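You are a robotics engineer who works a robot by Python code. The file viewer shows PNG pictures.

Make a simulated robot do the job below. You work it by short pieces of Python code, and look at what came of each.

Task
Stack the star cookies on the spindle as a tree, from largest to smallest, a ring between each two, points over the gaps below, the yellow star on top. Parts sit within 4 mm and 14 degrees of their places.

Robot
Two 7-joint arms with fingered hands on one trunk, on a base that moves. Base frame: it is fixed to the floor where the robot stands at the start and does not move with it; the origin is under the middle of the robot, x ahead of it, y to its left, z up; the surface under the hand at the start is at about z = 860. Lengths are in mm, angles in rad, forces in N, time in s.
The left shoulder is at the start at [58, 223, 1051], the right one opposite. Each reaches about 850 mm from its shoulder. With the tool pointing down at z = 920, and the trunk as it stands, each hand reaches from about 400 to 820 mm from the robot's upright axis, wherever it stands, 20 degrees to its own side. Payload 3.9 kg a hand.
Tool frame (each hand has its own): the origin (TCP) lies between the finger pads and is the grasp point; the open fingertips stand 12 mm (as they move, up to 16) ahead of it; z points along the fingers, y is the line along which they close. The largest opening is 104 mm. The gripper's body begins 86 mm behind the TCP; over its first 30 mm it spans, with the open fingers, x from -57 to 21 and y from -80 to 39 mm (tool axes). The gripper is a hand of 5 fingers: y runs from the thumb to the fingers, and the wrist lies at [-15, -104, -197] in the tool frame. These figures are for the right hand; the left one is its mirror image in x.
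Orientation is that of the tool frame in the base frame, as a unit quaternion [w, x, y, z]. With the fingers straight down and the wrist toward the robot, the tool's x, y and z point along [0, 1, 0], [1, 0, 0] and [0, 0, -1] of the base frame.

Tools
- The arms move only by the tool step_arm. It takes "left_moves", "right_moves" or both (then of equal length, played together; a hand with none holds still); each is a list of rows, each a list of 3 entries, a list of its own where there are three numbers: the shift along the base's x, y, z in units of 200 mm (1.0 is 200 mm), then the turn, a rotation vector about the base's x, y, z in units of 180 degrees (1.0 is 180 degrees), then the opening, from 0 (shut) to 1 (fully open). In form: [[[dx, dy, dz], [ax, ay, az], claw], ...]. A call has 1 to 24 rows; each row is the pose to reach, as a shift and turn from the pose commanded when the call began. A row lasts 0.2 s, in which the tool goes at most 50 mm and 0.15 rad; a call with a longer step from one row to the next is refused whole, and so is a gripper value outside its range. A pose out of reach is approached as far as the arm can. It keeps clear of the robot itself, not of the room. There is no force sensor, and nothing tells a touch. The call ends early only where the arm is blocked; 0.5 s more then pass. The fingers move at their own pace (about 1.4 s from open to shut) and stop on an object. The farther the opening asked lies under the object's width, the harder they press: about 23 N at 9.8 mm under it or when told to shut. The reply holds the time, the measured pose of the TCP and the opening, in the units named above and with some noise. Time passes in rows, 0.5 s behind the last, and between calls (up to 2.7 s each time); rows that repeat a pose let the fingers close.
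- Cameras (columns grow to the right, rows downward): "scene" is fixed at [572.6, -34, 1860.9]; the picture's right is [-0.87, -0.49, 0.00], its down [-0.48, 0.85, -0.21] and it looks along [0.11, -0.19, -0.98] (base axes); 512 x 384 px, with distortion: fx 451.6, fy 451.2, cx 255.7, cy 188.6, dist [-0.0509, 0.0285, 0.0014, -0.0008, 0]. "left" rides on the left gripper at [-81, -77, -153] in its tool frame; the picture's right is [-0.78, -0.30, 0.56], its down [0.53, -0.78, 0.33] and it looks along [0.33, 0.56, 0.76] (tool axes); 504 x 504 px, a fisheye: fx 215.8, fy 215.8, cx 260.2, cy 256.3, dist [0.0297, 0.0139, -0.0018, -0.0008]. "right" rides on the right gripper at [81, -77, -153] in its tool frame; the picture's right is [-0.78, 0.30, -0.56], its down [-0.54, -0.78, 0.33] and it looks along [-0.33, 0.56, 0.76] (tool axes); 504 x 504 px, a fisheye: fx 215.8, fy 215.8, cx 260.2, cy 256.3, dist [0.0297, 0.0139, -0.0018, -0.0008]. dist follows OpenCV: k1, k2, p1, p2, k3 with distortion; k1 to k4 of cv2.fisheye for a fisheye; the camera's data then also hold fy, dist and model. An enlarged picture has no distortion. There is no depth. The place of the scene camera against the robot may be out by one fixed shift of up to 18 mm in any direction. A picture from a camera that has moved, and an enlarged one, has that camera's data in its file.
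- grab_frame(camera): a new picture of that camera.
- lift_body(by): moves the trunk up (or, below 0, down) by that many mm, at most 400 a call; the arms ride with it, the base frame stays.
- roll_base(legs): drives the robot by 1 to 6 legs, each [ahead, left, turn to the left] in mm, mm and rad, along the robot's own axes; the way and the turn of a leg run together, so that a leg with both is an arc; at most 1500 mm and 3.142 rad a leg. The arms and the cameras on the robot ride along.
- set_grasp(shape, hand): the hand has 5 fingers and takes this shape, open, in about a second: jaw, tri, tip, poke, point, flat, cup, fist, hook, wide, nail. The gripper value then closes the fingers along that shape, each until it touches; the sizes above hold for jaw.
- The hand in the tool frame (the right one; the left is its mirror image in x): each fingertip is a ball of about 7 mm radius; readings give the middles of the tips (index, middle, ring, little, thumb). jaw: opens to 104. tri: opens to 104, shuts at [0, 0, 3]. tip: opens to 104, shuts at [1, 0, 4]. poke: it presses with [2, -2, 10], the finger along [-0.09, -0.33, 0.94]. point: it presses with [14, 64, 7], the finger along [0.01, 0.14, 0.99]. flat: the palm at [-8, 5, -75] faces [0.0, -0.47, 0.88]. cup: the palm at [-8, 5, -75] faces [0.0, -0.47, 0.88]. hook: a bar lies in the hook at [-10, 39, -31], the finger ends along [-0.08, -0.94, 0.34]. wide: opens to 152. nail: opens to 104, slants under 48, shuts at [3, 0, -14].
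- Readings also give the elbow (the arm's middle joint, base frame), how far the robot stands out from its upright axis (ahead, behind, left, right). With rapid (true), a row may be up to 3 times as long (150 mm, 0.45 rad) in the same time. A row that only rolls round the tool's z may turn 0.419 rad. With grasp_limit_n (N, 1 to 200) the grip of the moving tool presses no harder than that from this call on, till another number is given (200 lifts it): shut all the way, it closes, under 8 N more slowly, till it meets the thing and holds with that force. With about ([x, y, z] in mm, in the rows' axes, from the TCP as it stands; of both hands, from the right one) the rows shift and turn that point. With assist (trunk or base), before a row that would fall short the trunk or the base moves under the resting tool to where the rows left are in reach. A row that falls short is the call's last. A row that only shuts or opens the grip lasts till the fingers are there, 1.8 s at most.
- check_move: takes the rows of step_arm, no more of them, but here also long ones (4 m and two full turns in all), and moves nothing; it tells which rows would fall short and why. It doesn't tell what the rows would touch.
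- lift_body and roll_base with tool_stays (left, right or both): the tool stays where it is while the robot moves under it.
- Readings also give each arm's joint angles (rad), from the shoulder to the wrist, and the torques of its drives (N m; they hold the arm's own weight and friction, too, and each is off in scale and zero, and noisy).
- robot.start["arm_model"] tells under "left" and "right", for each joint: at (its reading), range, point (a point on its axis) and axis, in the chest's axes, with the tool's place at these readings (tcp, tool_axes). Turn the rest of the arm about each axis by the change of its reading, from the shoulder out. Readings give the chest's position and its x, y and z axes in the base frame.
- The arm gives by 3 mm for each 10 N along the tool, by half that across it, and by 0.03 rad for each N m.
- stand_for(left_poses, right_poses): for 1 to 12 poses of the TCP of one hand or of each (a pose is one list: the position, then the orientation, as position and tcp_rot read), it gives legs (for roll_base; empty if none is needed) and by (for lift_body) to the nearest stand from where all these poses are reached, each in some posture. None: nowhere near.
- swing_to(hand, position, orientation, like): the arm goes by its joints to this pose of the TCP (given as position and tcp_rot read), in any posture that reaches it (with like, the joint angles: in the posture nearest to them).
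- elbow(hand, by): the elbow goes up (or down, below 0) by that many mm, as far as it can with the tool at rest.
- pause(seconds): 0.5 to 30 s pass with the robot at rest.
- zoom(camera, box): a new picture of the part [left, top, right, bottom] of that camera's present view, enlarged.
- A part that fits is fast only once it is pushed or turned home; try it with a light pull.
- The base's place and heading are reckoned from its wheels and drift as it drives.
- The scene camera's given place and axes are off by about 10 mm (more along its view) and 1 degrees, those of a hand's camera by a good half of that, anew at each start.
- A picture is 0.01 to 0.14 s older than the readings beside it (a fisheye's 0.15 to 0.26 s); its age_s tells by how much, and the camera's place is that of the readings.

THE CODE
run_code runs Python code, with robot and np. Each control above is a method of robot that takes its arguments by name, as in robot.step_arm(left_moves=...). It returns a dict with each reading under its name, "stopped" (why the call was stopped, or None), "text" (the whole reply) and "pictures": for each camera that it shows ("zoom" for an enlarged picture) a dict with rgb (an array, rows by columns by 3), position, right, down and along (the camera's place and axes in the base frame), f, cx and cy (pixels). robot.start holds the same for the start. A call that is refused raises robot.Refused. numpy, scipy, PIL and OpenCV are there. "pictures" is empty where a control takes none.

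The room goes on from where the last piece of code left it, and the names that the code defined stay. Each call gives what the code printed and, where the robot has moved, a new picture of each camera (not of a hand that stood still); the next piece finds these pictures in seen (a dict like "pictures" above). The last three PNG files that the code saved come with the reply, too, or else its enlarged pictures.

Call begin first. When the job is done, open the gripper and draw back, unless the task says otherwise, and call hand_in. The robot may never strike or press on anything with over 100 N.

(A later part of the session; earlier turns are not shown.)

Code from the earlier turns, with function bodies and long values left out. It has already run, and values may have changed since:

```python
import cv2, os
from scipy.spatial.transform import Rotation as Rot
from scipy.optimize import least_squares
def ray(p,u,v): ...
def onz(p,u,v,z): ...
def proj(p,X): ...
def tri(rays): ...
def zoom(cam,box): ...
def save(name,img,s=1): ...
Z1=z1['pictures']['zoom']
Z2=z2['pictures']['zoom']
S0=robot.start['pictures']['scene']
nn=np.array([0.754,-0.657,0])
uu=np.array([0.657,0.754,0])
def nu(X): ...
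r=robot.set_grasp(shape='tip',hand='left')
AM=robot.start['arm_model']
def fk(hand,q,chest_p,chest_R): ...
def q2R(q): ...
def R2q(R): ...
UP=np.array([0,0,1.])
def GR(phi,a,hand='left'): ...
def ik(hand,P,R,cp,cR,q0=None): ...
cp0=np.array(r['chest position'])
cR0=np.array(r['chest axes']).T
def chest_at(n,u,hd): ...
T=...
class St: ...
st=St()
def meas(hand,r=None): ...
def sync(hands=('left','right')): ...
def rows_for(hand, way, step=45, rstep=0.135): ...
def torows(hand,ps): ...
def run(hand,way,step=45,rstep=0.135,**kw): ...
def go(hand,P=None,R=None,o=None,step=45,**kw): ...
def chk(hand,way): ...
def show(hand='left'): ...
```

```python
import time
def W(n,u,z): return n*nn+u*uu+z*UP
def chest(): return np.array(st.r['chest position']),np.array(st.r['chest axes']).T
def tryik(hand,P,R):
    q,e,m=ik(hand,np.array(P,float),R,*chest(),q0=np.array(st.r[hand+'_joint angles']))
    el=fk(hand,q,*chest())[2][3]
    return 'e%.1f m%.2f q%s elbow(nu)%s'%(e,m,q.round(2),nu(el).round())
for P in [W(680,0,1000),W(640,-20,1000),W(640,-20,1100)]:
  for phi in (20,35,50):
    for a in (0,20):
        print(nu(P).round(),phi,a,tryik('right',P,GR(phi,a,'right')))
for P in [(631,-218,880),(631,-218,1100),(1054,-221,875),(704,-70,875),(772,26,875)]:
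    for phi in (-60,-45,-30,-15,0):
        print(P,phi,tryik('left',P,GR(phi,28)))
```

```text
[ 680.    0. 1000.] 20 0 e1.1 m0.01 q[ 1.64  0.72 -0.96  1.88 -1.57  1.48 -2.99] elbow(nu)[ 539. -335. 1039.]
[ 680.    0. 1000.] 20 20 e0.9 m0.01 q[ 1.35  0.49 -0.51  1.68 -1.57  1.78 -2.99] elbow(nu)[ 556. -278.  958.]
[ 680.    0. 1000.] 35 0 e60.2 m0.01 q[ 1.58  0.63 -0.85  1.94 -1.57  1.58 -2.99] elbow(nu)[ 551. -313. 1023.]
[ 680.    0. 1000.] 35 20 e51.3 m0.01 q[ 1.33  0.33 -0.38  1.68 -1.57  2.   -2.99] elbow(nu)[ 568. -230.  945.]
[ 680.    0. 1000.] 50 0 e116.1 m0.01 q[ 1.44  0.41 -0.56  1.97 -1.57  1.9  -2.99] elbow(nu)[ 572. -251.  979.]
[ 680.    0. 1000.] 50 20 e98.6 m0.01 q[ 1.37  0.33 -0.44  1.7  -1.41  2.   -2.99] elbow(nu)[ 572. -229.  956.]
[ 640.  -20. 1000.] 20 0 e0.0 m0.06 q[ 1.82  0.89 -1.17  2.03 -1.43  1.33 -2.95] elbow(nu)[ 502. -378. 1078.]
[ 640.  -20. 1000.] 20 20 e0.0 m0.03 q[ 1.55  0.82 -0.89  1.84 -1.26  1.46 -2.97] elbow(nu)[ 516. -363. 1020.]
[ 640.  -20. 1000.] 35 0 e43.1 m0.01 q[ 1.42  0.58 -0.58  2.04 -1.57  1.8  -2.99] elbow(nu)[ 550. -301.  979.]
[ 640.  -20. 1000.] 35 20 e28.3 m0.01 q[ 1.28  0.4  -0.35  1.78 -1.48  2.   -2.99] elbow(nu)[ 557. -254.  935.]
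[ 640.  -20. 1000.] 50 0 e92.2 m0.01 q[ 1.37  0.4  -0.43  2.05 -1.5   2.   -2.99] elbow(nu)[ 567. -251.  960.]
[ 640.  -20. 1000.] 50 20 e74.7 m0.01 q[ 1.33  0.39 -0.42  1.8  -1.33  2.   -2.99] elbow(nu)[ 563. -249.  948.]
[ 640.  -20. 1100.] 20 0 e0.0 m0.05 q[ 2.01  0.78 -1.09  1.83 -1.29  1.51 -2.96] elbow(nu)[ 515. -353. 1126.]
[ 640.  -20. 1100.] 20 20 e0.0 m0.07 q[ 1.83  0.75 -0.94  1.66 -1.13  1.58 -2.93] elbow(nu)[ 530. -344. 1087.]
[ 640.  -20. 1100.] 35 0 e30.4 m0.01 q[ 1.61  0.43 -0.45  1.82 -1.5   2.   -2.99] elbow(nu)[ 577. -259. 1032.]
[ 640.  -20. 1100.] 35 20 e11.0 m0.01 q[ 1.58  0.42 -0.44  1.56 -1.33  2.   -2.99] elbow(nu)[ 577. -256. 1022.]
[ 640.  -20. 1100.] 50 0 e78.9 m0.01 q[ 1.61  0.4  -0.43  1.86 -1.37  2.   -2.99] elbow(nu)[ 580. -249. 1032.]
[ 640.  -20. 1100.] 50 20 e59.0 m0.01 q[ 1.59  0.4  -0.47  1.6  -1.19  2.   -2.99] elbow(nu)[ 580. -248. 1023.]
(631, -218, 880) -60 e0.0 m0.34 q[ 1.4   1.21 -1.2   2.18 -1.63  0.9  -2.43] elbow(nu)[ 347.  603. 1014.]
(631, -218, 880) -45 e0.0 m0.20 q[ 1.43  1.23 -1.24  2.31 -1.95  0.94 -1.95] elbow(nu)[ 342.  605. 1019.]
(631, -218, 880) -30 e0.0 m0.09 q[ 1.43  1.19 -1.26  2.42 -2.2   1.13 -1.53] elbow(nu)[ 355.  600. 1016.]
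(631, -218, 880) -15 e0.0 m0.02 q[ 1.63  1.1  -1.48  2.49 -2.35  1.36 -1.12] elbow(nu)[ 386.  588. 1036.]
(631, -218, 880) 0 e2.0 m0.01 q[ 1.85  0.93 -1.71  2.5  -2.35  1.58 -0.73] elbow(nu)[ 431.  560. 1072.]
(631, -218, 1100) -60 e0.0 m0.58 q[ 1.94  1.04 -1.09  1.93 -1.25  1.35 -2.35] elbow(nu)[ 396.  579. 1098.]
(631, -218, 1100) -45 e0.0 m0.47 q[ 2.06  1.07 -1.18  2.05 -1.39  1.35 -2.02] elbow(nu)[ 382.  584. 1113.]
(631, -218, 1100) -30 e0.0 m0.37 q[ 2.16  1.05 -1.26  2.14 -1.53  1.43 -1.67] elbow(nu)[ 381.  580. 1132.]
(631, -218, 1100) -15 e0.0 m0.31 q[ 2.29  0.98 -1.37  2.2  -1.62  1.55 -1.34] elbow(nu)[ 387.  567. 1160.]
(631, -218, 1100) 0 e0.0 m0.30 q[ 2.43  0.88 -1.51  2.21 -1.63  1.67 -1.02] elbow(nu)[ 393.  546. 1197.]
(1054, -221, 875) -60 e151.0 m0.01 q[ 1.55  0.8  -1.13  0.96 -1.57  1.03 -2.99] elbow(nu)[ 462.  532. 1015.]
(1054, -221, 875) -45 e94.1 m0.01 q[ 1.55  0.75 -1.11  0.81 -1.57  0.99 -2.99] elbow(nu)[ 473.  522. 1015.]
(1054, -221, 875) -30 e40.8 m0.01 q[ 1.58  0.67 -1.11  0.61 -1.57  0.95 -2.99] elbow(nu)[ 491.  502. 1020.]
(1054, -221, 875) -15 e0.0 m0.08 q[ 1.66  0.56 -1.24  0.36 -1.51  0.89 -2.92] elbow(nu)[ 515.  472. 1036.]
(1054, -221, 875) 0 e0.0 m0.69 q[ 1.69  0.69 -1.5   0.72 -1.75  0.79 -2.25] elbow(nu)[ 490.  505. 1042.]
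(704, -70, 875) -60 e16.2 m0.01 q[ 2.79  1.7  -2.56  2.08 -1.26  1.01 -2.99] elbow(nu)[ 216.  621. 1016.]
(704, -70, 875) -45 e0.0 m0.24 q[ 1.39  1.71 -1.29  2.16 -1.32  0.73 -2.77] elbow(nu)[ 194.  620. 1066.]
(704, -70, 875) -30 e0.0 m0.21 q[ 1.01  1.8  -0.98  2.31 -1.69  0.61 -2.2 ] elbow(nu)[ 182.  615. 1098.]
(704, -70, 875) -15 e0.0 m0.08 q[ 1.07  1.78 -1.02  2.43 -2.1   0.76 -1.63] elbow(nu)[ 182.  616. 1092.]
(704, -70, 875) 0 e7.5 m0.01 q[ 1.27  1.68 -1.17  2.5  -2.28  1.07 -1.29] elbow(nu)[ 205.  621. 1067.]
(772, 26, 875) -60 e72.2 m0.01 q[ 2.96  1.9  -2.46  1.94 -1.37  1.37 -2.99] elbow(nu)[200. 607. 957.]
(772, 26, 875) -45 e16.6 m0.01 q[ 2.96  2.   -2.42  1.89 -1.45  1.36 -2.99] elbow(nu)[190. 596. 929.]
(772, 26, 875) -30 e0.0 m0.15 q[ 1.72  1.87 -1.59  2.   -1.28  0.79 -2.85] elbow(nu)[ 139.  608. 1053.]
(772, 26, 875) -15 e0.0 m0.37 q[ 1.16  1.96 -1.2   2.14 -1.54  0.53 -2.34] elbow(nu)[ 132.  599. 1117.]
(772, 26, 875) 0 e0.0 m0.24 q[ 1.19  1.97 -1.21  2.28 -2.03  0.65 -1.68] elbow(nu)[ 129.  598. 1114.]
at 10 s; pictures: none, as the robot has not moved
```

```python
def mount(hand):
    s=1 if hand=='right' else -1
    p=robot.start['pictures'][hand];P,R=meas(hand,robot.start)
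    return R.T@(p['position']-P), R.T@np.stack([p['right'],p['down'],p['along']],1)
MT={h:mount(h) for h in ('left','right')}
print(MT)
def campose(hand,P,R):
    t,M=MT[hand];Rc=R@M;p=dict(robot.start['pictures'][hand]);p.update(position=P+R@t,right=Rc[:,0],down=Rc[:,1],along=Rc[:,2]);return p
def GP(phi,a,pitch,hand='left'):
    R=GR(phi,a,hand);ph=np.radians(phi);x0=np.array([-np.sin(ph),np.cos(ph),0])
    return Rot.from_rotvec(-x0*np.radians(pitch)).as_matrix()@R
for C in [W(520,-30,1130),W(460,-10,1130),W(580,-60,1130)]:
  for phi in (-10,5,20):
    for a,pitch in [(0,25),(20,25),(0,45),(20,45)]:
        R=GP(phi,a,pitch,'right');P=C-R@MT['right'][0]
        print(nu(C).round(),phi,a,pitch,'tcp',nu(P).round(),proj(campose('right',P,R),[[631,-218,1100],[631,-218,870]]).round().tolist(),tryik('right',P,R))
```

```text
{'left': (array([ -81.403,  -77.687, -153.505]), array([[-0.777,  0.532,  0.336],
       [-0.293, -0.778,  0.556],
       [ 0.557,  0.333,  0.761]])), 'right': (array([  79.818,  -77.818, -153.777]), array([[-0.775, -0.536, -0.334],
       [ 0.296, -0.776,  0.557],
       [-0.558,  0.332,  0.76 ]]))}
[ 520.  -30. 1130.] -10 0 25 tcp [ 677.  -28. 1024.] [[113.0, 60.0], [64.0, 213.0]] e0.0 m0.18 q[ 1.92  1.08 -1.34  2.33 -2.07  1.06 -2.18] elbow(nu)[ 455. -417. 1087.]
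[ 520.  -30. 1130.] -10 20 25 tcp [ 654.   25. 1007.] [[137.0, 120.0], [124.0, 265.0]] e0.0 m0.20 q[ 1.74  1.06 -1.28  2.31 -1.99  0.81 -2.11] elbow(nu)[ 462. -415. 1058.]
[ 520.  -30. 1130.] -10 0 45 tcp [ 702.  -14. 1076.] [[73.0, 121.0], [18.0, 278.0]] e0.0 m0.14 q[ 1.65  1.07 -1.1   2.37 -2.47  0.96 -2.06] elbow(nu)[ 460. -417. 1046.]
[ 520.  -30. 1130.] -10 20 45 tcp [ 683.   42. 1064.] [[115.0, 182.0], [90.0, 329.0]] e0.0 m0.21 q[ 1.41  0.98 -0.93  2.31 -2.34  0.72 -2.1 ] elbow(nu)[ 474. -400. 1000.]
[ 520.  -30. 1130.] 5 0 25 tcp [ 672.   12. 1024.] [[171.0, 88.0], [108.0, 223.0]] e0.0 m0.27 q[ 1.93  1.03 -1.39  2.24 -1.89  0.86 -2.44] elbow(nu)[ 468. -407. 1090.]
[ 520.  -30. 1130.] 5 20 25 tcp [ 636.   58. 1007.] [[197.0, 132.0], [167.0, 268.0]] e0.0 m0.30 q[ 1.72  0.99 -1.28  2.22 -1.69  0.7  -2.49] elbow(nu)[ 480. -401. 1054.]
[ 520.  -30. 1130.] 5 0 45 tcp [ 691.   33. 1076.] [[127.0, 152.0], [65.0, 291.0]] e0.0 m0.23 q[ 1.73  1.04 -1.21  2.28 -2.29  0.67 -2.22] elbow(nu)[ 469. -410. 1058.]
[ 520.  -30. 1130.] 5 20 45 tcp [ 659.   82. 1064.] [[171.0, 200.0], [135.0, 336.0]] e0.0 m0.30 q[ 1.76  1.   -1.36  2.22 -2.09  0.35 -2.24] elbow(nu)[ 479. -401. 1061.]
[ 520.  -30. 1130.] 20 0 25 tcp [ 656.   50. 1024.] [[223.0, 121.0], [149.0, 240.0]] e0.0 m0.21 q[ 1.83  0.94 -1.3   2.16 -1.64  0.79 -2.79] elbow(nu)[ 491. -390. 1076.]
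[ 520.  -30. 1130.] 20 20 25 tcp [ 609.   84. 1007.] [[253.0, 150.0], [209.0, 277.0]] e0.0 m0.16 q[ 1.36  0.77 -0.84  2.13 -1.51  0.97 -2.84] elbow(nu)[ 514. -353.  974.]
[ 520.  -30. 1130.] 20 0 45 tcp [ 669.   75. 1076.] [[176.0, 184.0], [108.0, 309.0]] e0.0 m0.33 q[ 1.82  0.98 -1.33  2.19 -1.95  0.43 -2.56] elbow(nu)[ 482. -398. 1072.]
[ 520.  -30. 1130.] 20 20 45 tcp [ 625.  114. 1064.] [[224.0, 220.0], [179.0, 348.0]] e0.0 m0.06 q[ 1.32  0.76 -0.83  2.13 -1.55  0.64 -2.94] elbow(nu)[ 514. -349.  964.]
[ 460.  -10. 1130.] -10 0 25 tcp [ 617.   -8. 1024.] [[161.0, 82.0], [101.0, 218.0]] e2.7 m0.01 q[ 2.1   1.05 -1.45  2.5  -2.07  1.15 -1.96] elbow(nu)[ 454. -412. 1118.]
[ 460.  -10. 1130.] -10 20 25 tcp [ 594.   45. 1007.] [[185.0, 129.0], [159.0, 264.0]] e0.0 m0.01 q[ 1.71  1.02 -1.19  2.5  -2.1   0.97 -1.89] elbow(nu)[ 472. -407. 1054.]
[ 460.  -10. 1130.] -10 0 45 tcp [ 642.    6. 1076.] [[117.0, 145.0], [56.0, 284.0]] e14.1 m0.01 q[ 2.21  1.07 -1.61  2.5  -2.48  0.97 -1.73] elbow(nu)[ 443. -417. 1131.]
[ 460.  -10. 1130.] -10 20 45 tcp [ 623.   62. 1064.] [[160.0, 195.0], [127.0, 331.0]] e0.0 m0.01 q[ 1.33  0.89 -0.81  2.5  -2.43  0.97 -1.99] elbow(nu)[ 489. -381.  979.]
[ 460.  -10. 1130.] 5 0 25 tcp [ 612.   32. 1024.] [[213.0, 114.0], [143.0, 234.0]] e0.0 m0.08 q[ 1.93  1.   -1.31  2.43 -1.98  0.99 -2.22] elbow(nu)[ 475. -402. 1094.]
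[ 460.  -10. 1130.] 5 20 25 tcp [ 576.   78. 1007.] [[242.0, 145.0], [202.0, 272.0]] e0.0 m0.10 q[ 1.74  0.97 -1.25  2.41 -1.89  0.77 -2.18] elbow(nu)[ 486. -396. 1058.]
[ 460.  -10. 1130.] 5 0 45 tcp [ 631.   53. 1076.] [[167.0, 177.0], [101.0, 302.0]] e0.0 m0.04 q[ 1.66  0.98 -1.07  2.47 -2.37  0.9  -2.09] elbow(nu)[ 482. -399. 1045.]
[ 460.  -10. 1130.] 5 20 45 tcp [ 599.  102. 1064.] [[214.0, 215.0], [171.0, 342.0]] e0.0 m0.10 q[ 1.48  0.9  -1.    2.41 -2.25  0.66 -2.11] elbow(nu)[ 496. -382. 1008.]
[ 460.  -10. 1130.] 20 0 25 tcp [ 596.   70. 1024.] [[261.0, 149.0], [181.0, 256.0]] e0.0 m0.17 q[ 1.87  0.93 -1.29  2.35 -1.8   0.84 -2.51] elbow(nu)[ 494. -386. 1086.]
[ 460.  -10. 1130.] 20 20 25 tcp [ 549.  104. 1007.] [[297.0, 167.0], [242.0, 287.0]] e0.0 m0.19 q[ 1.65  0.87 -1.18  2.33 -1.6   0.73 -2.55] elbow(nu)[ 508. -374. 1041.]
[ 460.  -10. 1130.] 20 0 45 tcp [ 609.   95. 1076.] [[214.0, 210.0], [142.0, 324.0]] e0.0 m0.13 q[ 1.78  0.95 -1.24  2.38 -2.21  0.6  -2.24] elbow(nu)[ 490. -391. 1067.]
[ 460.  -10. 1130.] 20 20 45 tcp [ 565.  134. 1064.] [[266.0, 236.0], [214.0, 358.0]] e0.0 m0.19 q[ 1.86  0.9  -1.44  2.33 -2.02  0.27 -2.24] elbow(nu)[ 500. -380. 1080.]
[ 580.  -60. 1130.] -10 0 25 tcp [ 737.  -58. 1024.] [[61.0, 39.0], [24.0, 204.0]] e0.0 m0.39 q[ 1.92  1.09 -1.41  2.13 -1.99  0.92 -2.39] elbow(nu)[ 451. -421. 1085.]
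[ 580.  -60. 1130.] -10 20 25 tcp [ 714.   -5. 1007.] [[85.0, 113.0], [86.0, 263.0]] e0.0 m0.42 q[ 1.77  1.08 -1.35  2.09 -1.79  0.69 -2.4 ] elbow(nu)[ 458. -417. 1061.]
[ 580.  -60. 1130.] -10 0 45 tcp [ 762.  -44. 1076.] [[25.0, 94.0], [-23.0, 265.0]] e0.0 m0.35 q[ 1.69  1.1  -1.19  2.17 -2.39  0.74 -2.19] elbow(nu)[ 451. -423. 1052.]
[ 580.  -60. 1130.] -10 20 45 tcp [ 743.   12. 1064.] [[67.0, 167.0], [50.0, 321.0]] e0.0 m0.42 q[ 1.67  1.06 -1.26  2.09 -2.18  0.44 -2.21] elbow(nu)[ 462. -415. 1046.]
[ 580.  -60. 1130.] 5 0 25 tcp [ 732.  -18. 1024.] [[125.0, 63.0], [73.0, 208.0]] e0.0 m0.27 q[ 1.89  1.03 -1.4   2.03 -1.73  0.78 -2.73] elbow(nu)[ 468. -408. 1084.]
[ 580.  -60. 1130.] 5 20 25 tcp [ 696.   28. 1007.] [[148.0, 120.0], [132.0, 259.0]] e0.0 m0.18 q[ 1.46  0.93 -0.97  2.   -1.54  0.85 -2.82] elbow(nu)[ 489. -388. 1006.]
[ 580.  -60. 1130.] 5 0 45 tcp [ 751.    3. 1076.] [[84.0, 125.0], [28.0, 273.0]] e0.0 m0.45 q[ 1.93  1.07 -1.5   2.07 -2.12  0.42 -2.4 ] elbow(nu)[ 458. -415. 1087.]
[ 580.  -60. 1130.] 5 20 45 tcp [ 719.   52. 1064.] [[126.0, 184.0], [98.0, 324.0]] e0.0 m0.11 q[ 1.5   0.94 -1.05  2.   -1.57  0.46 -2.89] elbow(nu)[ 487. -391. 1012.]
[ 580.  -60. 1130.] 20 0 25 tcp [ 716.   20. 1024.] [[182.0, 93.0], [118.0, 220.0]] e13.3 m0.01 q[ 1.72  0.92 -1.19  1.98 -1.57  0.83 -2.99] elbow(nu)[ 496. -386. 1056.]
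[ 580.  -60. 1130.] 20 20 25 tcp [ 669.   54. 1007.] [[207.0, 134.0], [176.0, 264.0]] e13.2 m0.01 q[ 1.18  0.59 -0.52  1.95 -1.57  1.27 -2.99] elbow(nu)[ 524. -309.  921.]
[ 580.  -60. 1130.] 20 0 45 tcp [ 729.   45. 1076.] [[137.0, 157.0], [75.0, 287.0]] e6.9 m0.01 q[ 1.81  0.98 -1.37  2.   -1.57  0.37 -2.99] elbow(nu)[ 482. -398. 1071.]
[ 580.  -60. 1130.] 20 20 45 tcp [ 685.   84. 1064.] [[181.0, 202.0], [144.0, 332.0]] e29.6 m0.01 q[ 1.24  0.68 -0.66  2.01 -1.57  0.8  -2.99] elbow(nu)[ 519. -330.  941.]
at 10 s; pictures: none, as the robot has not moved
```

```python
go('left',[700,-200,1170],GR(-40,28));show()
RR=GP(5,0,25,'right');PR=W(500,-50,1170)-RR@MT['right'][0]
print(chk('right',[(PR+[0,0,120],RR),(PR,RR)]))
run('right',[(PR+[0,0,120],RR,None),(PR,RR,None)]);show('right');show()
```

```text
left t 11.6 P [ 703.  -201.3 1169.6] err [ 3.  -1.3 -0.4] rot err [ 0.32 -0.17 -0.21] w 104.0 elbow [676.6, 169.5, 1130.1] q [2.119, 0.995, -1.094, 1.723, -1.388, 1.541, -2.171]
every row is in reach
right fingertips at the last pose, as now bent (base frame): [[540.0, -425.0, 1085.0], [543.0, -441.0, 1085.0], [543.0, -458.0, 1088.0], [535.0, -474.0, 1105.0], [435.0, -440.0, 1036.0]]
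right t 14.7 P [ 488.4 -437.9 1059.3] err [ 2.293 -3.997 -4.218] rot err [-0.08  0.05  0.22] w 103.8 elbow [68.7, -614.7, 1088.9] q [1.953, 1.08, -1.229, 2.251, -1.709, 0.965, -2.532]
left t 14.7 P [ 702.9 -201.3 1169.3] err [ 2.9 -1.3 -0.7] rot err [ 0.21 -0.07  0.05] w 104.0 elbow [673.8, 170.7, 1133.4] q [2.173, 0.998, -1.141, 1.714, -1.365, 1.531, -2.173]
at 15 s; pictures: scene, right, left
```

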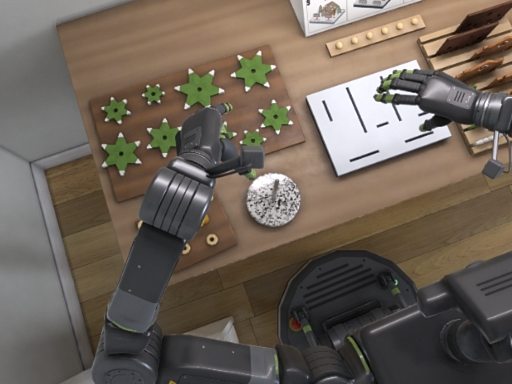

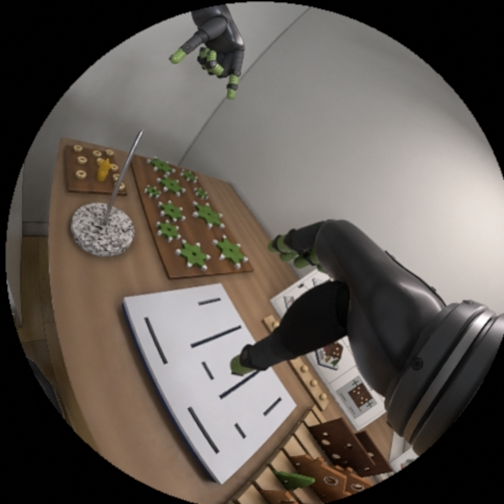

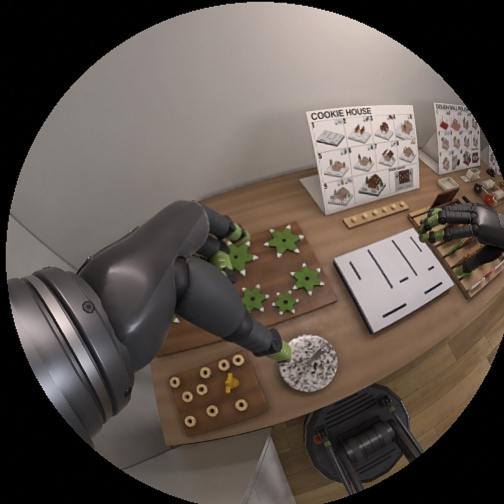

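```python
def campic(cam):
    return robot.grab_frame(camera=cam)['pictures'][cam]
def zoom_at(cam,X,rad,p=None):
    # enlarged picture round 3D point X, radius rad mm
    if p is None: p=S0 if cam=='scene' else campose(cam,*meas(cam))
    X=np.array(X,float);d=X-p['position'];d/=np.linalg.norm(d)
    e1=np.cross(d,[0.3,0.2,1]);e1/=np.linalg.norm(e1);e2=np.cross(d,e1)
    t=np.linspace(0,2*np.pi,16);uv=proj(p,X+rad*(np.outer(np.cos(t),e1)+np.outer(np.sin(t),e2)))
    H,Wd=p['rgb'].shape[:2]
    lo=np.maximum(uv.min(0),0);hi=np.minimum(uv.max(0),[Wd,H])
    return zoom(cam,[lo[0],lo[1],hi[0],hi[1]])
def virt(z,X,rad,N=600,up=UP):
    X=np.array(X,float);o=np.array(z['position']);d=X-o;D=np.linalg.norm(d);d/=D
    rt=np.cross(d,up);rt/=np.linalg.norm(rt);dn=np.cross(d,rt)
    f=N/2*D/rad;v=dict(position=o,right=rt,down=dn,along=d,f=f,cx=(N-1)/2,cy=(N-1)/2)
    ii,jj=np.meshgrid(np.arange(N),np.arange(N))
    pts=o+100*(d+((ii.ravel()-v['cx'])/f)[:,None]*rt+((jj.ravel()-v['cy'])/f)[:,None]*dn)
    uv=proj(z,pts).astype(np.float32).reshape(N,N,2)
    v['rgb']=cv2.remap(np.ascontiguousarray(z['rgb']),uv[...,0],uv[...,1],cv2.INTER_CUBIC);return v
def look(cam,X,rad,N=600,up=UP): return virt(zoom_at(cam,X,rad),X,rad,N,up)
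def mark(v,pts,col=(255,0,0),r=4,img=None):
    img=v['rgb'].copy() if img is None else img
    for u in proj(v,pts): cv2.circle(img,(int(round(u[0]*16)),int(round(u[1]*16))),r*16,col,1,cv2.LINE_AA,4)
    return img
def tips(hand='left'):
    P,R=meas(hand);return P+np.array(st.r[hand+'_fingertips'])@R.T
go('left',[680,-260,1100],GR(-40,28),0.3);go('left');show();print(st.r['left_fingertips'])
P,R=meas('left')
v1=look('right',P+[0,0,40],90);i1=mark(v1,tips())
go('left',None,GR(-70,28));show();P,R=meas('left')
v2=look('right',P+[0,0,40],90);i2=mark(v2,tips())
v3=look('left',P,60);i3=mark(v3,tips())
save('a.png',np.hstack([i1,i2]));save('b.png',i3)
```

```text
left t 16.9 P [ 680.6 -259.4 1096.6] err [ 0.6  0.6 -3.4] rot err [ 0.34 -0.14 -0.07] w 30.6 elbow [684.4, 148.6, 1113.5] q [2.035, 0.951, -1.199, 1.878, -1.511, 1.361, -2.016]
[[0.0, 22.4, 4.1], [10.0, -3.7, -47.1], [24.5, -6.8, -56.0], [35.6, -8.1, -62.4], [-0.3, -24.2, 3.2]]
left t 18.2 P [ 682.4 -262.1 1099.1] err [ 2.4 -2.1 -0.9] rot err [-0.24  0.03 -0.01] w 30.2 elbow [694.4, 118.1, 1094.7] q [1.908, 0.869, -1.105, 1.6, -1.189, 1.396, -2.693]
at 18 s; pictures: scene, left, a.png, b.png
```

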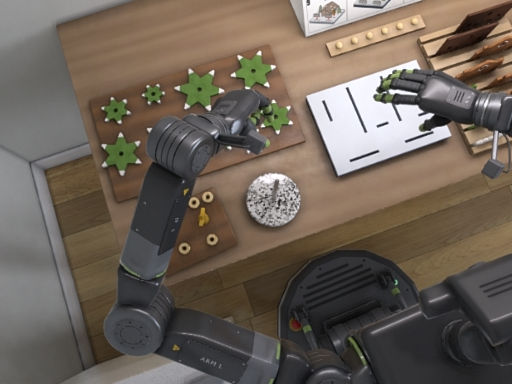

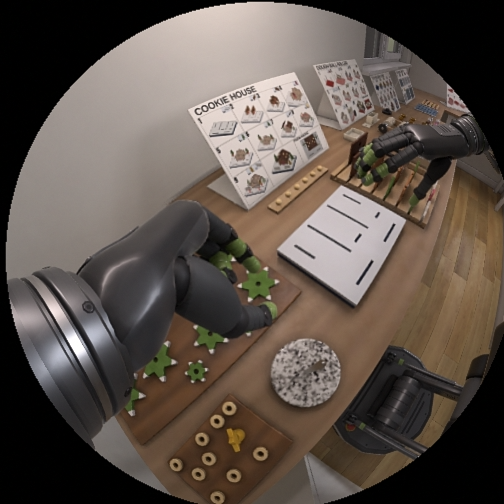

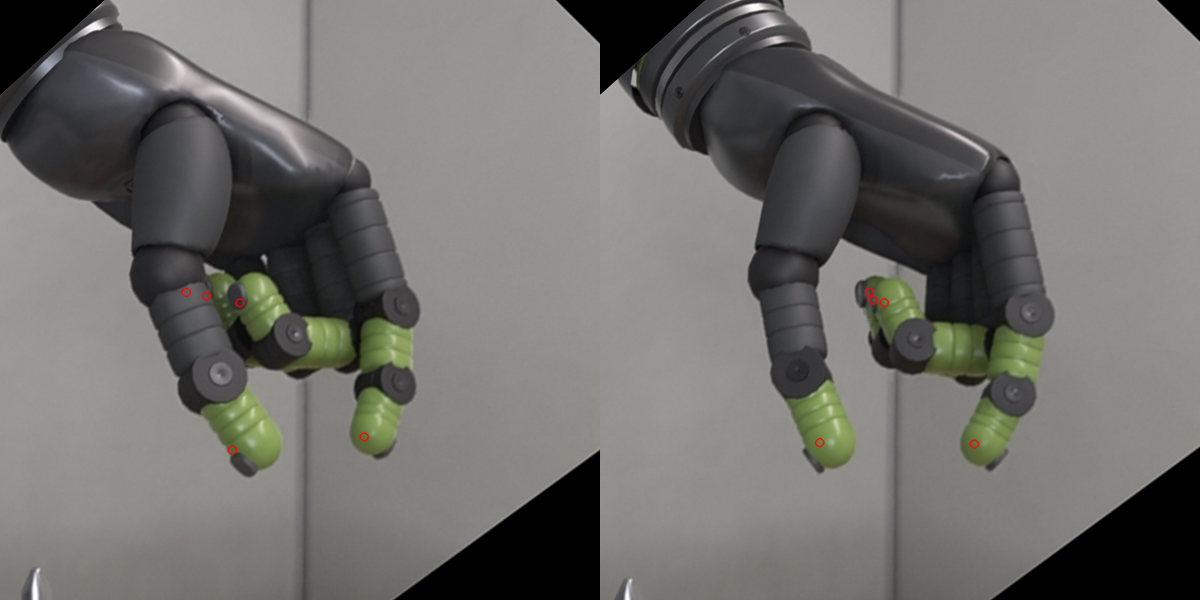

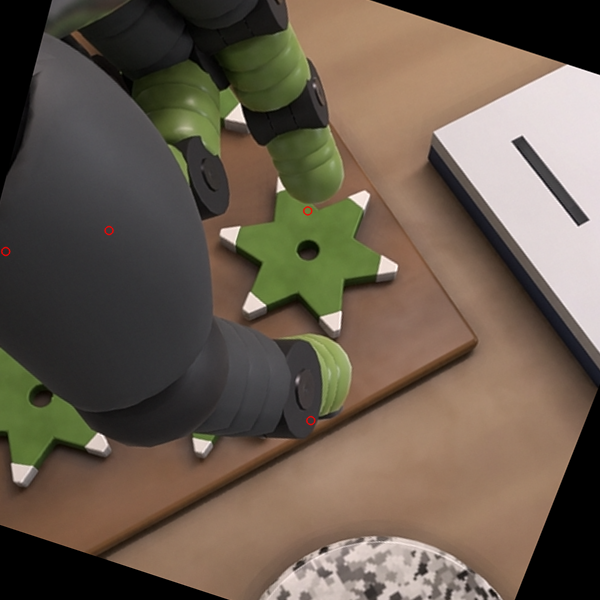

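```python
go('left',[680,-260,1150]);show()
t0=time.time()
for i in range(4):
    z=zoom('left',[200,200,300,300]);print(z['position'],z['along'],z['right'])
print(time.time()-t0)
for i in range(4):
    st.r=robot.pause(seconds=0.5);print(st.r['left_position'],st.r['left_tcp_rot'],st.r['chest position'],st.r['left_joint angles'])
for i in range(2):
    go('left',[680,-260,1150]);show()
for P in ([680,-260,1200],[680,-260,1150],[730,-260,1150],[680,-260,1150],[680,-260,1152],[680,-260,1150]):
    go('left',P);show();print(st.r['chest position'])
print(time.time()-t0)
```

```text
left t 19.2 P [ 683.4 -259.2 1148.7] err [ 3.4  0.8 -1.3] rot err [-0.27  0.02 -0.12] w 30.2 elbow [692.4, 103.9, 1119.8] q [2.002, 0.801, -1.077, 1.477, -1.168, 1.501, -2.686]
[ 657.9 -187.8 1321.2] [ 0.131 -0.546 -0.828] [-0.991 -0.045 -0.127]
[ 657.9 -187.8 1321.2] [ 0.131 -0.546 -0.828] [-0.991 -0.045 -0.127]
[ 657.9 -187.8 1321.2] [ 0.131 -0.546 -0.828] [-0.991 -0.045 -0.127]
[ 657.9 -187.8 1321.2] [ 0.131 -0.546 -0.828] [-0.991 -0.045 -0.127]
3.6627485752105713
[683.1, -259.3, 1148.9] [0.044, 0.956, 0.167, -0.239] [209.7, -90.8, 1057.0] [2.004, 0.801, -1.077, 1.477, -1.168, 1.501, -2.686]
[683.2, -259.3, 1148.8] [0.044, 0.956, 0.167, -0.239] [209.8, -90.8, 1057.0] [2.002, 0.801, -1.077, 1.477, -1.168, 1.501, -2.686]
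[683.3, -259.2, 1148.8] [0.044, 0.956, 0.167, -0.239] [209.8, -90.8, 1057.0] [2.002, 0.801, -1.077, 1.477, -1.168, 1.501, -2.686]
[683.3, -259.2, 1148.8] [0.044, 0.956, 0.167, -0.239] [209.8, -90.8, 1057.0] [2.002, 0.801, -1.077, 1.477, -1.168, 1.501, -2.686]
left t 21.5 P [ 683.3 -259.2 1148.8] err [ 3.3  0.8 -1.2] rot err [-0.27  0.02 -0.12] w 30.2 elbow [692.4, 103.9, 1119.8] q [2.002, 0.801, -1.077, 1.477, -1.168, 1.501, -2.686]
left t 21.8 P [ 683.3 -259.3 1148.8] err [ 3.3  0.7 -1.2] rot err [-0.27  0.02 -0.12] w 30.2 elbow [692.4, 103.9, 1119.8] q [2.002, 0.801, -1.077, 1.477, -1.168, 1.501, -2.686]
left t 22.7 P [ 681.6 -260.1 1197.5] err [ 1.6 -0.1 -2.5] rot err [-0.27  0.02 -0.12] w 30.2 elbow [686.0, 81.4, 1153.8] q [2.101, 0.721, -1.059, 1.33, -1.159, 1.599, -2.688]
[209.7, -90.9, 1057.0]
left t 23.7 P [ 680.6 -259.8 1148.7] err [ 0.6  0.2 -1.3] rot err [-0.27  0.02 -0.12] w 30.2 elbow [694.4, 103.9, 1122.9] q [2.035, 0.806, -1.105, 1.478, -1.148, 1.492, -2.684]
[211.9, -91.1, 1052.3]
left t 24.6 P [ 730.5 -263.  1149. ] err [ 0.5 -3.  -1. ] rot err [-0.27  0.02 -0.12] w 30.2 elbow [694.4, 88.3, 1122.4] q [2.03, 0.752, -1.107, 1.264, -1.164, 1.552, -2.843]
[212.2, -91.3, 1052.3]
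left t 26.1 P [ 681.9 -260.8 1150.2] err [ 1.9 -0.8  0.2] rot err [-0.27  0.02 -0.12] w 30.2 elbow [692.6, 104.3, 1124.7] q [2.026, 0.799, -1.087, 1.475, -1.159, 1.501, -2.679]
[212.0, -91.2, 1052.3]
left t 26.6 P [ 680.7 -260.8 1150.9] err [ 0.7 -0.8 -1.1] rot err [-0.24  0.03 -0.01] w 30.2 elbow [693.6, 103.2, 1122.9] q [2.03, 0.796, -1.087, 1.471, -1.157, 1.504, -2.677]
[212.0, -91.2, 1052.3]
left t 27.1 P [ 681.  -261.4 1149.9] err [ 1.  -1.4 -0.1] rot err [-0.27  0.02 -0.12] w 30.2 elbow [693.5, 102.3, 1121.3] q [2.026, 0.796, -1.087, 1.473, -1.159, 1.503, -2.679]
[212.1, -91.2, 1052.3]
12.01543641090393
at 27 s; pictures: scene, left, 029_zoom.png, 030_zoom.png, 031_zoom.png
```

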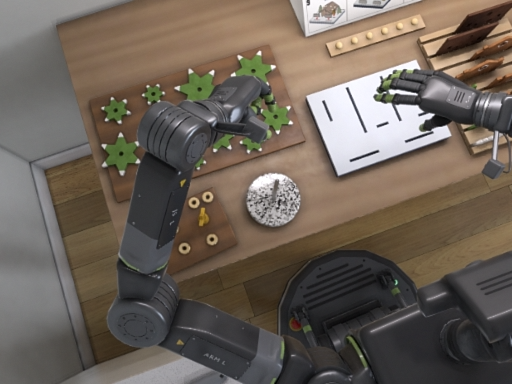

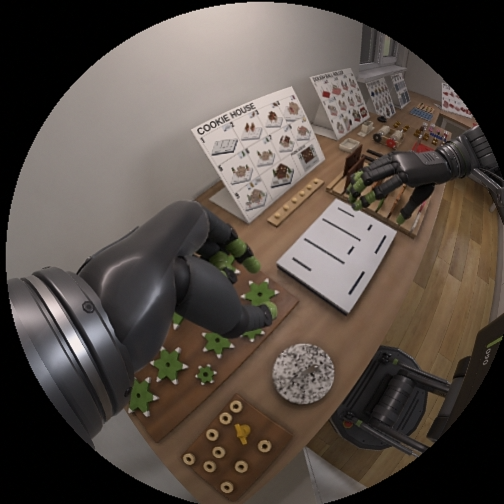

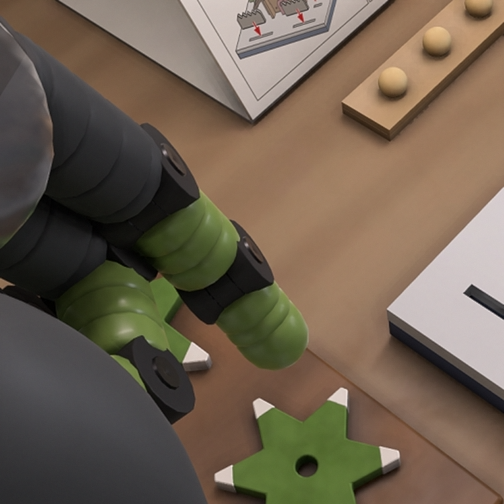

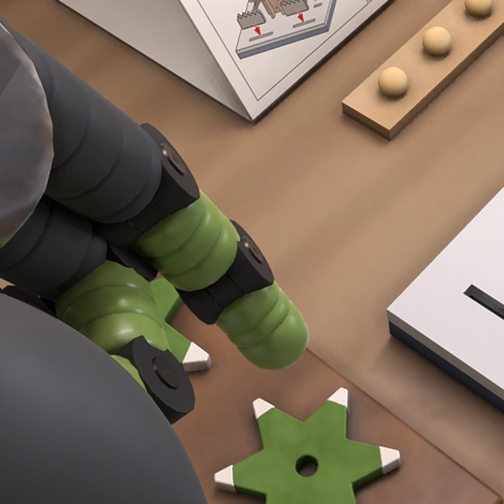

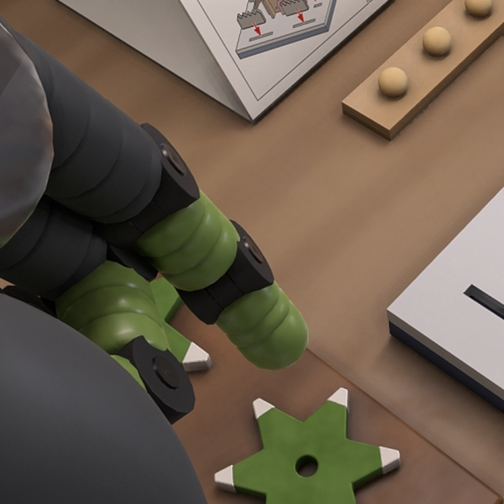

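```python
STARS0=np.array([onz(Z1,*uv,872) for uv in [(256,128),(370,90),(90,264),(182,230),(417,187),(299,229),(78,172),(369,237),(158,138),(248,278)]])
RINGS0=np.array([onz(Z2,*uv,872) for uv in [(60,166),(98,198),(136,174),(143,131),(189,108),(224,94),(235,202),(165,225),(108,261)]])
SP0=np.array([631,-218,870.])
def inview(cam,X,lim=225):
    uv=proj(campose(cam,*meas(cam)),X)[0]; return np.hypot(uv[0]-260,uv[1]-256)<lim
CL=[(SP0,65),((STARS0[0]+STARS0[1])/2,110),((STARS0[4]+STARS0[5])/2,110),((STARS0[3]+STARS0[9])/2,100),((STARS0[2]+STARS0[8])/2,130),(RINGS0.mean(0),115)]
CAL=[]
def collect(cam='left'):
    st.r=robot.pause(seconds=0.5)
    zs=[(i,zoom_at(cam,X,rad)) for i,(X,rad) in enumerate(CL) if cam=='scene' or inview(cam,X)]
    CAL.append(dict(cam=cam,zs=zs,r=st.r))
poses=[((700,-200,1150),GR(-40,28)),((700,-200,1150),GR(-5,28)),((700,-150,1160),GR(-40,0)),((720,-200,1150),GR(-40,45)),((720,-230,1160),GP(-40,20,-20)),((720,-230,1150),GP(-40,20,20))]
print(chk('left',poses))
t0=time.time()
go('left',o=0.1)
for P,R in poses:
    go('left',P,R);collect();show()
print(time.time()-t0)
save('a.png',np.hstack([cv2.resize(c['zs'][0][1]['rgb'],(300,300)) for c in CAL]))
```

```text
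every row is in reach
left fingertips at the last pose, as now bent (base frame): [[738.0, -246.0, 1153.0], [724.0, -201.0, 1186.0], [732.0, -185.0, 1187.0], [739.0, -174.0, 1189.0], [704.0, -218.0, 1138.0]]
left t 30.1 P [ 702.6 -200.  1149.4] err [ 2.6  0.  -0.6] rot err [-0.25 -0.13  0.18] w 10.6 elbow [674.9, 180.1, 1124.5] q [2.122, 1.038, -1.143, 1.78, -1.382, 1.482, -2.159]
left t 32.6 P [ 702.9 -201.6 1149.2] err [ 2.9 -1.6 -0.8] rot err [-0.2  -0.19  0.2 ] w 10.6 elbow [668.3, 163.8, 1155.7] q [2.299, 0.96, -1.278, 1.96, -1.667, 1.714, -1.436]
left t 34.8 P [ 700.3 -150.9 1159.2] err [ 0.3 -0.9 -0.8] rot err [ 0.05 -0.1   0.16] w 10.6 elbow [666.4, 161.4, 1167.0] q [2.334, 0.937, -1.239, 1.801, -1.522, 1.836, -2.311]
left t 36.9 P [ 721.  -201.2 1148.8] err [ 1.  -1.2 -1.2] rot err [-0.01  0.15 -0.08] w 10.6 elbow [668.6, 209.0, 1092.6] q [1.962, 1.152, -1.089, 1.747, -1.234, 1.251, -2.196]
left t 39.1 P [ 721.4 -232.4 1158.9] err [ 1.4 -2.4 -1.1] rot err [-0.14  0.06 -0.08] w 10.6 elbow [679.8, 80.7, 1171.6] q [2.22, 0.703, -1.269, 1.285, -1.314, 1.819, -2.288]
left t 41.1 P [ 722.2 -230.2 1147.8] err [ 2.2 -0.2 -2.2] rot err [0.23 0.14 0.01] w 10.6 elbow [671.9, 189.0, 1119.9] q [2.122, 1.068, -1.206, 1.962, -1.702, 1.26, -2.143]
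41.55963468551636
at 41 s; pictures: scene, left, a.png
```

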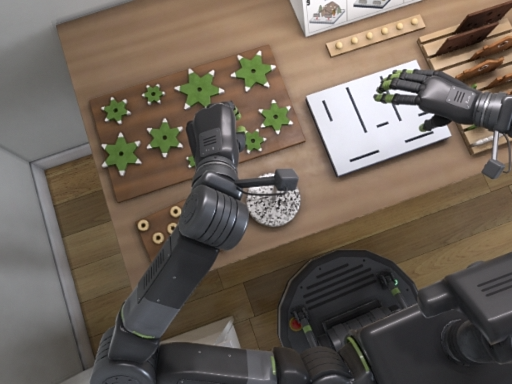

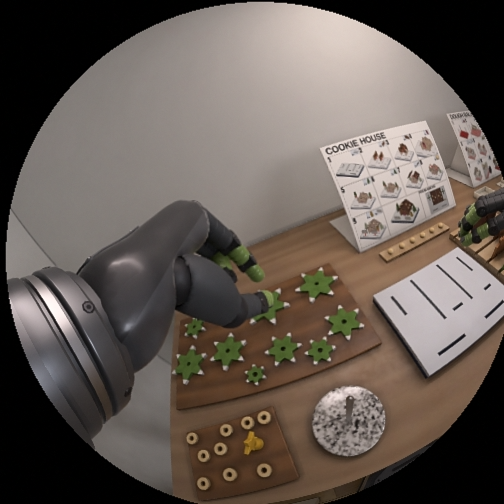

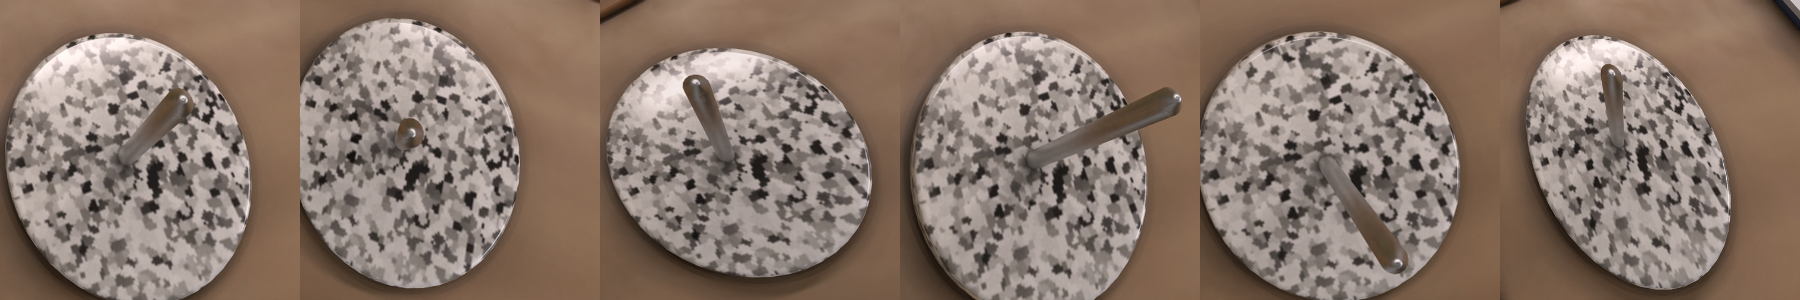

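```python
poses=[((800,-280,1130),GR(-35,28)),((800,-280,1010),GR(-35,28)),((850,-250,1000),GR(-10,28)),((900,-180,1000),GR(-10,10)),((800,-90,1010),GR(-25,0)),((790,-80,1010),GR(-25,28)),((790,-60,1130),GR(-25,28))]
print(chk('left',poses))
for i,(P,R) in enumerate(poses):
    go('left',P,R)
    if i>0: collect()
    show()
collect('right')
```

```text
every row is in reach
left fingertips at the last pose, as now bent (base frame): [[801.0, -68.0, 1126.0], [801.0, -32.0, 1166.0], [805.0, -14.0, 1166.0], [810.0, -2.0, 1167.0], [779.0, -57.0, 1126.0]]
left t 42.8 P [ 801.9 -281.3 1128.5] err [ 1.9 -1.3 -1.5] rot err [-0.26 -0.06  0.08] w 10.6 elbow [688.4, 103.6, 1131.1] q [2.049, 0.81, -1.251, 1.391, -1.532, 1.354, -2.295]
left t 44.4 P [ 803.1 -280.7 1008.7] err [ 3.1 -0.7 -1.3] rot err [-0.26 -0.06  0.08] w 10.6 elbow [694.2, 137.7, 1075.5] q [1.819, 0.935, -1.292, 1.611, -1.644, 1.131, -2.234]
left t 47.0 P [ 851.2 -252.7  998.6] err [ 1.2 -2.7 -1.4] rot err [-0.1  -0.08  0.24] w 10.6 elbow [689.9, 151.5, 1082.8] q [1.874, 0.979, -1.388, 1.684, -1.937, 1.218, -1.747]
left t 48.6 P [ 900.2 -181.1 1001.3] err [ 0.2 -1.1  1.3] rot err [-0.02  0.04  0.14] w 10.6 elbow [688.6, 150.0, 1097.7] q [1.96, 0.96, -1.438, 1.511, -1.937, 1.421, -2.066]
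left t 50.2 P [ 801.2  -91.8 1008.9] err [ 1.2 -1.8 -1.1] rot err [-0.06  0.1  -0.  ] w 10.6 elbow [652.9, 240.3, 1092.2] q [2.002, 1.257, -1.379, 1.962, -1.831, 1.553, -2.26]
left t 52.1 P [ 792.3  -80.8 1008.1] err [ 2.3 -0.8 -1.9] rot err [ 0.19  0.09 -0.12] w 10.6 elbow [602.7, 304.2, 1067.3] q [1.885, 1.515, -1.321, 1.95, -1.503, 1.159, -2.293]
left t 53.6 P [ 790.9  -59.7 1130.2] err [0.9 0.3 0.2] rot err [ 0.25  0.   -0.1 ] w 10.6 elbow [628.1, 269.2, 1087.4] q [2.061, 1.358, -1.124, 1.724, -1.426, 1.532, -2.323]
at 54 s; pictures: scene, left, 148_zoom.png, 149_zoom.png, 150_zoom.png
```

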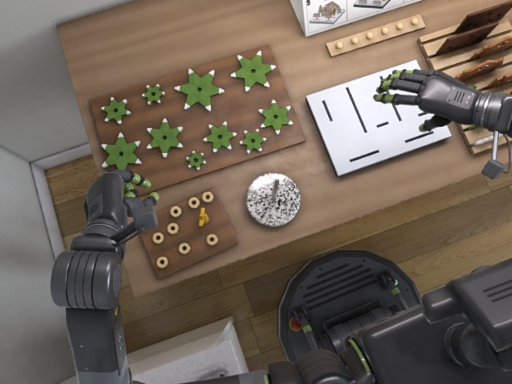

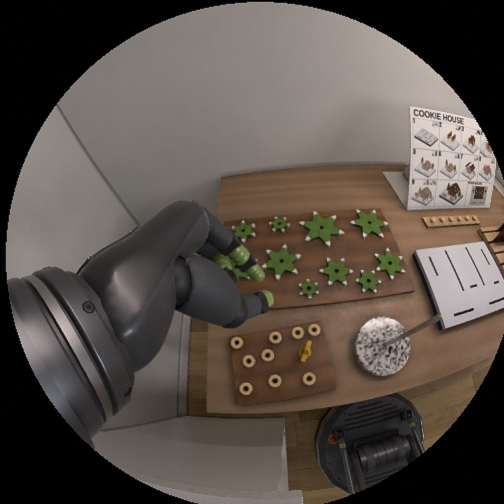

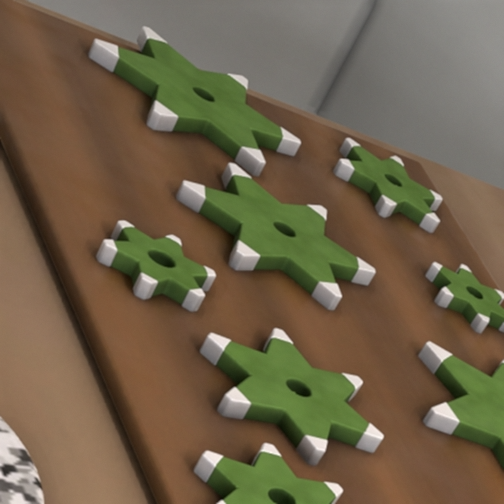

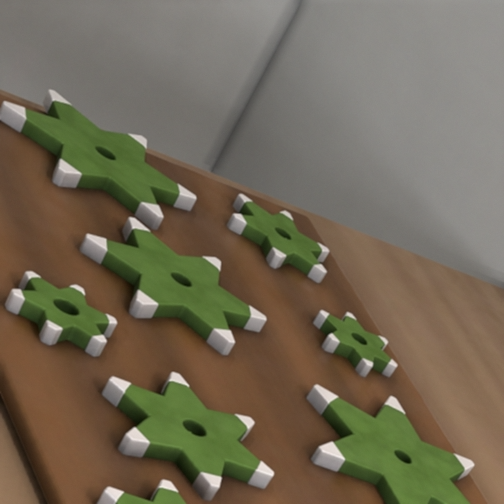

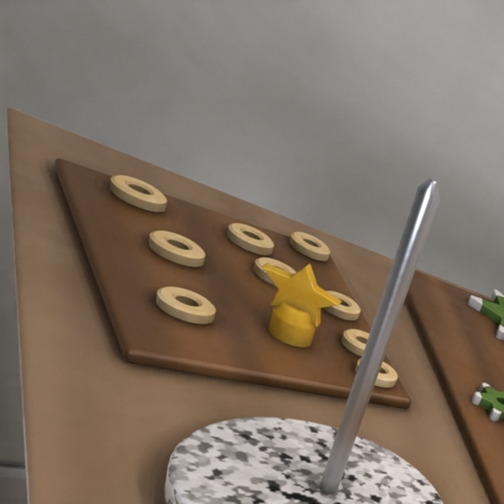

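```python
collect('scene')
def ortho(z,C,half,res=0.2):
    N=int(2*half/res)+1;g=(np.arange(N)-(N-1)/2)*res
    xx,yy=np.meshgrid(C[0]+g,C[1]-g)
    uv=proj(z,np.stack([xx.ravel(),yy.ravel(),np.full(N*N,C[2])],1)).astype(np.float32).reshape(N,N,2)
    img=cv2.remap(np.ascontiguousarray(z['rgb']),uv[...,0],uv[...,1],cv2.INTER_CUBIC)
    to=lambda u,v: np.array([C[0]+(u-(N-1)/2)*res,C[1]-(v-(N-1)/2)*res,C[2]])
    return img,to
def find_hole(z,C,half=26,res=0.15,dbg=False):
    img,to=ortho(z,C,half,res);f=cv2.GaussianBlur(img.astype(np.float32),(0,0),1.0)
    green=(f[...,1]>1.15*f[...,0])&(f[...,1]>1.4*f[...,2])&(f[...,1]>45)
    if green.sum()*res*res<150: return None
    g0=np.percentile(f[...,1][green],60)
    top=green&(f[...,1]>0.72*g0)
    n,lab,stats,cen=cv2.connectedComponentsWithStats((~top).astype(np.uint8))
    best=None
    for i in range(1,n):
        A=stats[i,4]*res*res
        if 45<A<130 and stats[i,0]>0 and stats[i,1]>0 and stats[i,0]+stats[i,2]<img.shape[1] and stats[i,1]+stats[i,3]<img.shape[0]:
            m=(lab==i).astype(np.uint8)
            if f[...,1][m>0].mean()>0.7*g0: continue
            cn=max(cv2.findContours(m,cv2.RETR_EXTERNAL,cv2.CHAIN_APPROX_NONE)[0],key=len)[:,0].astype(float)
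            A_=np.c_[2*cn,np.ones(len(cn))];s=np.linalg.lstsq(A_,(cn**2).sum(1),rcond=None)[0];rr=np.sqrt(s[2]+s[0]**2+s[1]**2)
            rms=np.std(np.hypot(*(cn-s[:2]).T))*res
            if rms<0.25 and (best is None or rms<best[2]): best=(to(*s[:2]),rr*res*2+res,rms)
    return best
OBS=[] # view, point id, camera-frame unit ray
def camray(z,X):
    d=X-z['position'];d/=np.linalg.norm(d);return np.array([d@z['right'],d@z['down'],d@z['along']])
for vi,c in enumerate(CAL):
    got={}
    for ci,z in c['zs']:
        if ci in (0,5): continue
        for si,S in enumerate(STARS0):
            uv=proj(z,S)[0]
            if 10<uv[0]<z['rgb'].shape[1]-10 and 10<uv[1]<z['rgb'].shape[0]-10:
                h=find_hole(z,S)
                if h is not None: got.setdefault(si,[]).append((camray(z,h[0]),h))
    for si,l in got.items(): OBS.append((vi,('s',si),np.mean([a for a,_ in l],0)))
    print(vi,c['cam'],{si:(np.round(l[0][1][0][:2]-STARS0[si][:2],1).tolist(),round(l[0][1][1],1)) for si,l in sorted(got.items())})
O=[ortho(dict(c['zs'])[0],SP0,70,0.3)[0] if 0 in dict(c['zs']) else np.zeros((467,467,3),np.uint8) for c in CAL]
save('a.png',np.vstack([np.hstack(O[:7]),np.hstack(O[7:14])]),0.55)
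```

```text
0 left {1: ([6.7, 14.6], np.float64(11.2)), 4: ([3.4, 14.7], np.float64(11.2)), 7: ([2.2, 16.6], np.float64(10.9))}
1 left {}
2 left {0: ([3.2, 16.0], np.float64(11.1)), 1: ([2.9, 13.1], np.float64(11.2)), 3: ([1.6, 18.0], np.float64(11.1)), 4: ([0.2, 13.2], np.float64(11.1)), 5: ([0.1, 15.3], np.float64(11.1)), 7: ([-0.6, 14.9], np.float64(10.9)), 8: ([5.6, 16.7], np.float64(10.8)), 9: ([-0.8, 16.7], np.float64(11.0))}
3 left {1: ([7.8, 14.5], np.float64(11.3)), 4: ([4.3, 14.2], np.float64(11.2)), 9: ([1.7, 18.7], np.float64(11.1))}
4 left {0: ([1.3, 18.9], np.float64(11.1)), 1: ([2.3, 16.3], np.float64(11.2)), 4: ([0.3, 15.7], np.float64(11.0)), 7: ([-0.9, 17.1], np.float64(10.7))}
5 left {1: ([5.3, 14.8], np.float64(11.2)), 4: ([1.2, 14.8], np.float64(11.2)), 5: ([1.0, 18.3], np.float64(11.2)), 7: ([-0.2, 17.2], np.float64(10.9))}
6 left {1: ([2.5, 15.0], np.float64(11.4)), 4: ([-1.6, 15.4], np.float64(11.3)), 5: ([-1.9, 19.3], np.float64(11.1)), 7: ([-3.0, 18.0], np.float64(10.9))}
7 left {}
8 left {1: ([-1.2, 17.0], np.float64(11.2)), 4: ([-4.1, 16.9], np.float64(11.3)), 5: ([-4.9, 19.8], np.float64(11.4)), 7: ([-5.5, 18.9], np.float64(11.0))}
9 left {0: ([-0.7, 15.7], np.float64(11.2)), 1: ([-1.3, 13.2], np.float64(11.1)), 3: ([-1.5, 18.2], np.float64(11.3)), 4: ([-4.3, 13.7], np.float64(11.2)), 5: ([-4.1, 15.5], np.float64(11.2)), 6: ([3.7, 19.6], np.float64(11.0)), 7: ([-5.1, 15.2], np.float64(10.9)), 8: ([2.8, 16.4], np.float64(10.9)), 9: ([-4.6, 17.0], np.float64(11.2))}
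10 left {0: ([3.6, 13.5], np.float64(11.3)), 1: ([3.3, 10.7], np.float64(11.2)), 3: ([1.5, 16.7], np.float64(11.3)), 4: ([-0.3, 11.7], np.float64(11.2)), 5: ([-0.7, 13.8], np.float64(11.2)), 6: ([8.5, 17.9], np.float64(11.3)), 7: ([-1.7, 13.5], np.float64(10.9)), 8: ([6.7, 14.5], np.float64(11.0)), 9: ([-1.8, 15.7], np.float64(11.2))}
11 left {0: ([3.6, 15.7], np.float64(11.2)), 1: ([4.3, 12.8], np.float64(11.2)), 3: ([1.0, 17.6], np.float64(11.2)), 4: ([1.4, 12.8], np.float64(11.2)), 5: ([0.2, 14.8], np.float64(11.2)), 6: ([5.8, 19.2], np.float64(11.1)), 7: ([-0.1, 14.3], np.float64(10.9)), 8: ([5.4, 16.5], np.float64(10.9)), 9: ([-1.2, 16.2], np.float64(11.1))}
12 right {}
13 scene {0: ([0.1, 0.7], np.float64(10.9)), 1: ([1.0, -0.5], np.float64(10.9)), 2: ([-0.1, 0.5], np.float64(10.9)), 3: ([-0.6, 0.4], np.float64(10.9)), 4: ([0.6, -0.2], np.float64(10.9)), 5: ([-0.1, -0.1], np.float64(10.9)), 6: ([0.2, 0.2], np.float64(10.8)), 7: ([0.2, 0.6], np.float64(10.6)), 8: ([0.4, -0.2], np.float64(10.6)), 9: ([-0.6, -0.0], np.float64(10.9))}
at 55 s; pictures: scene, a.png
```

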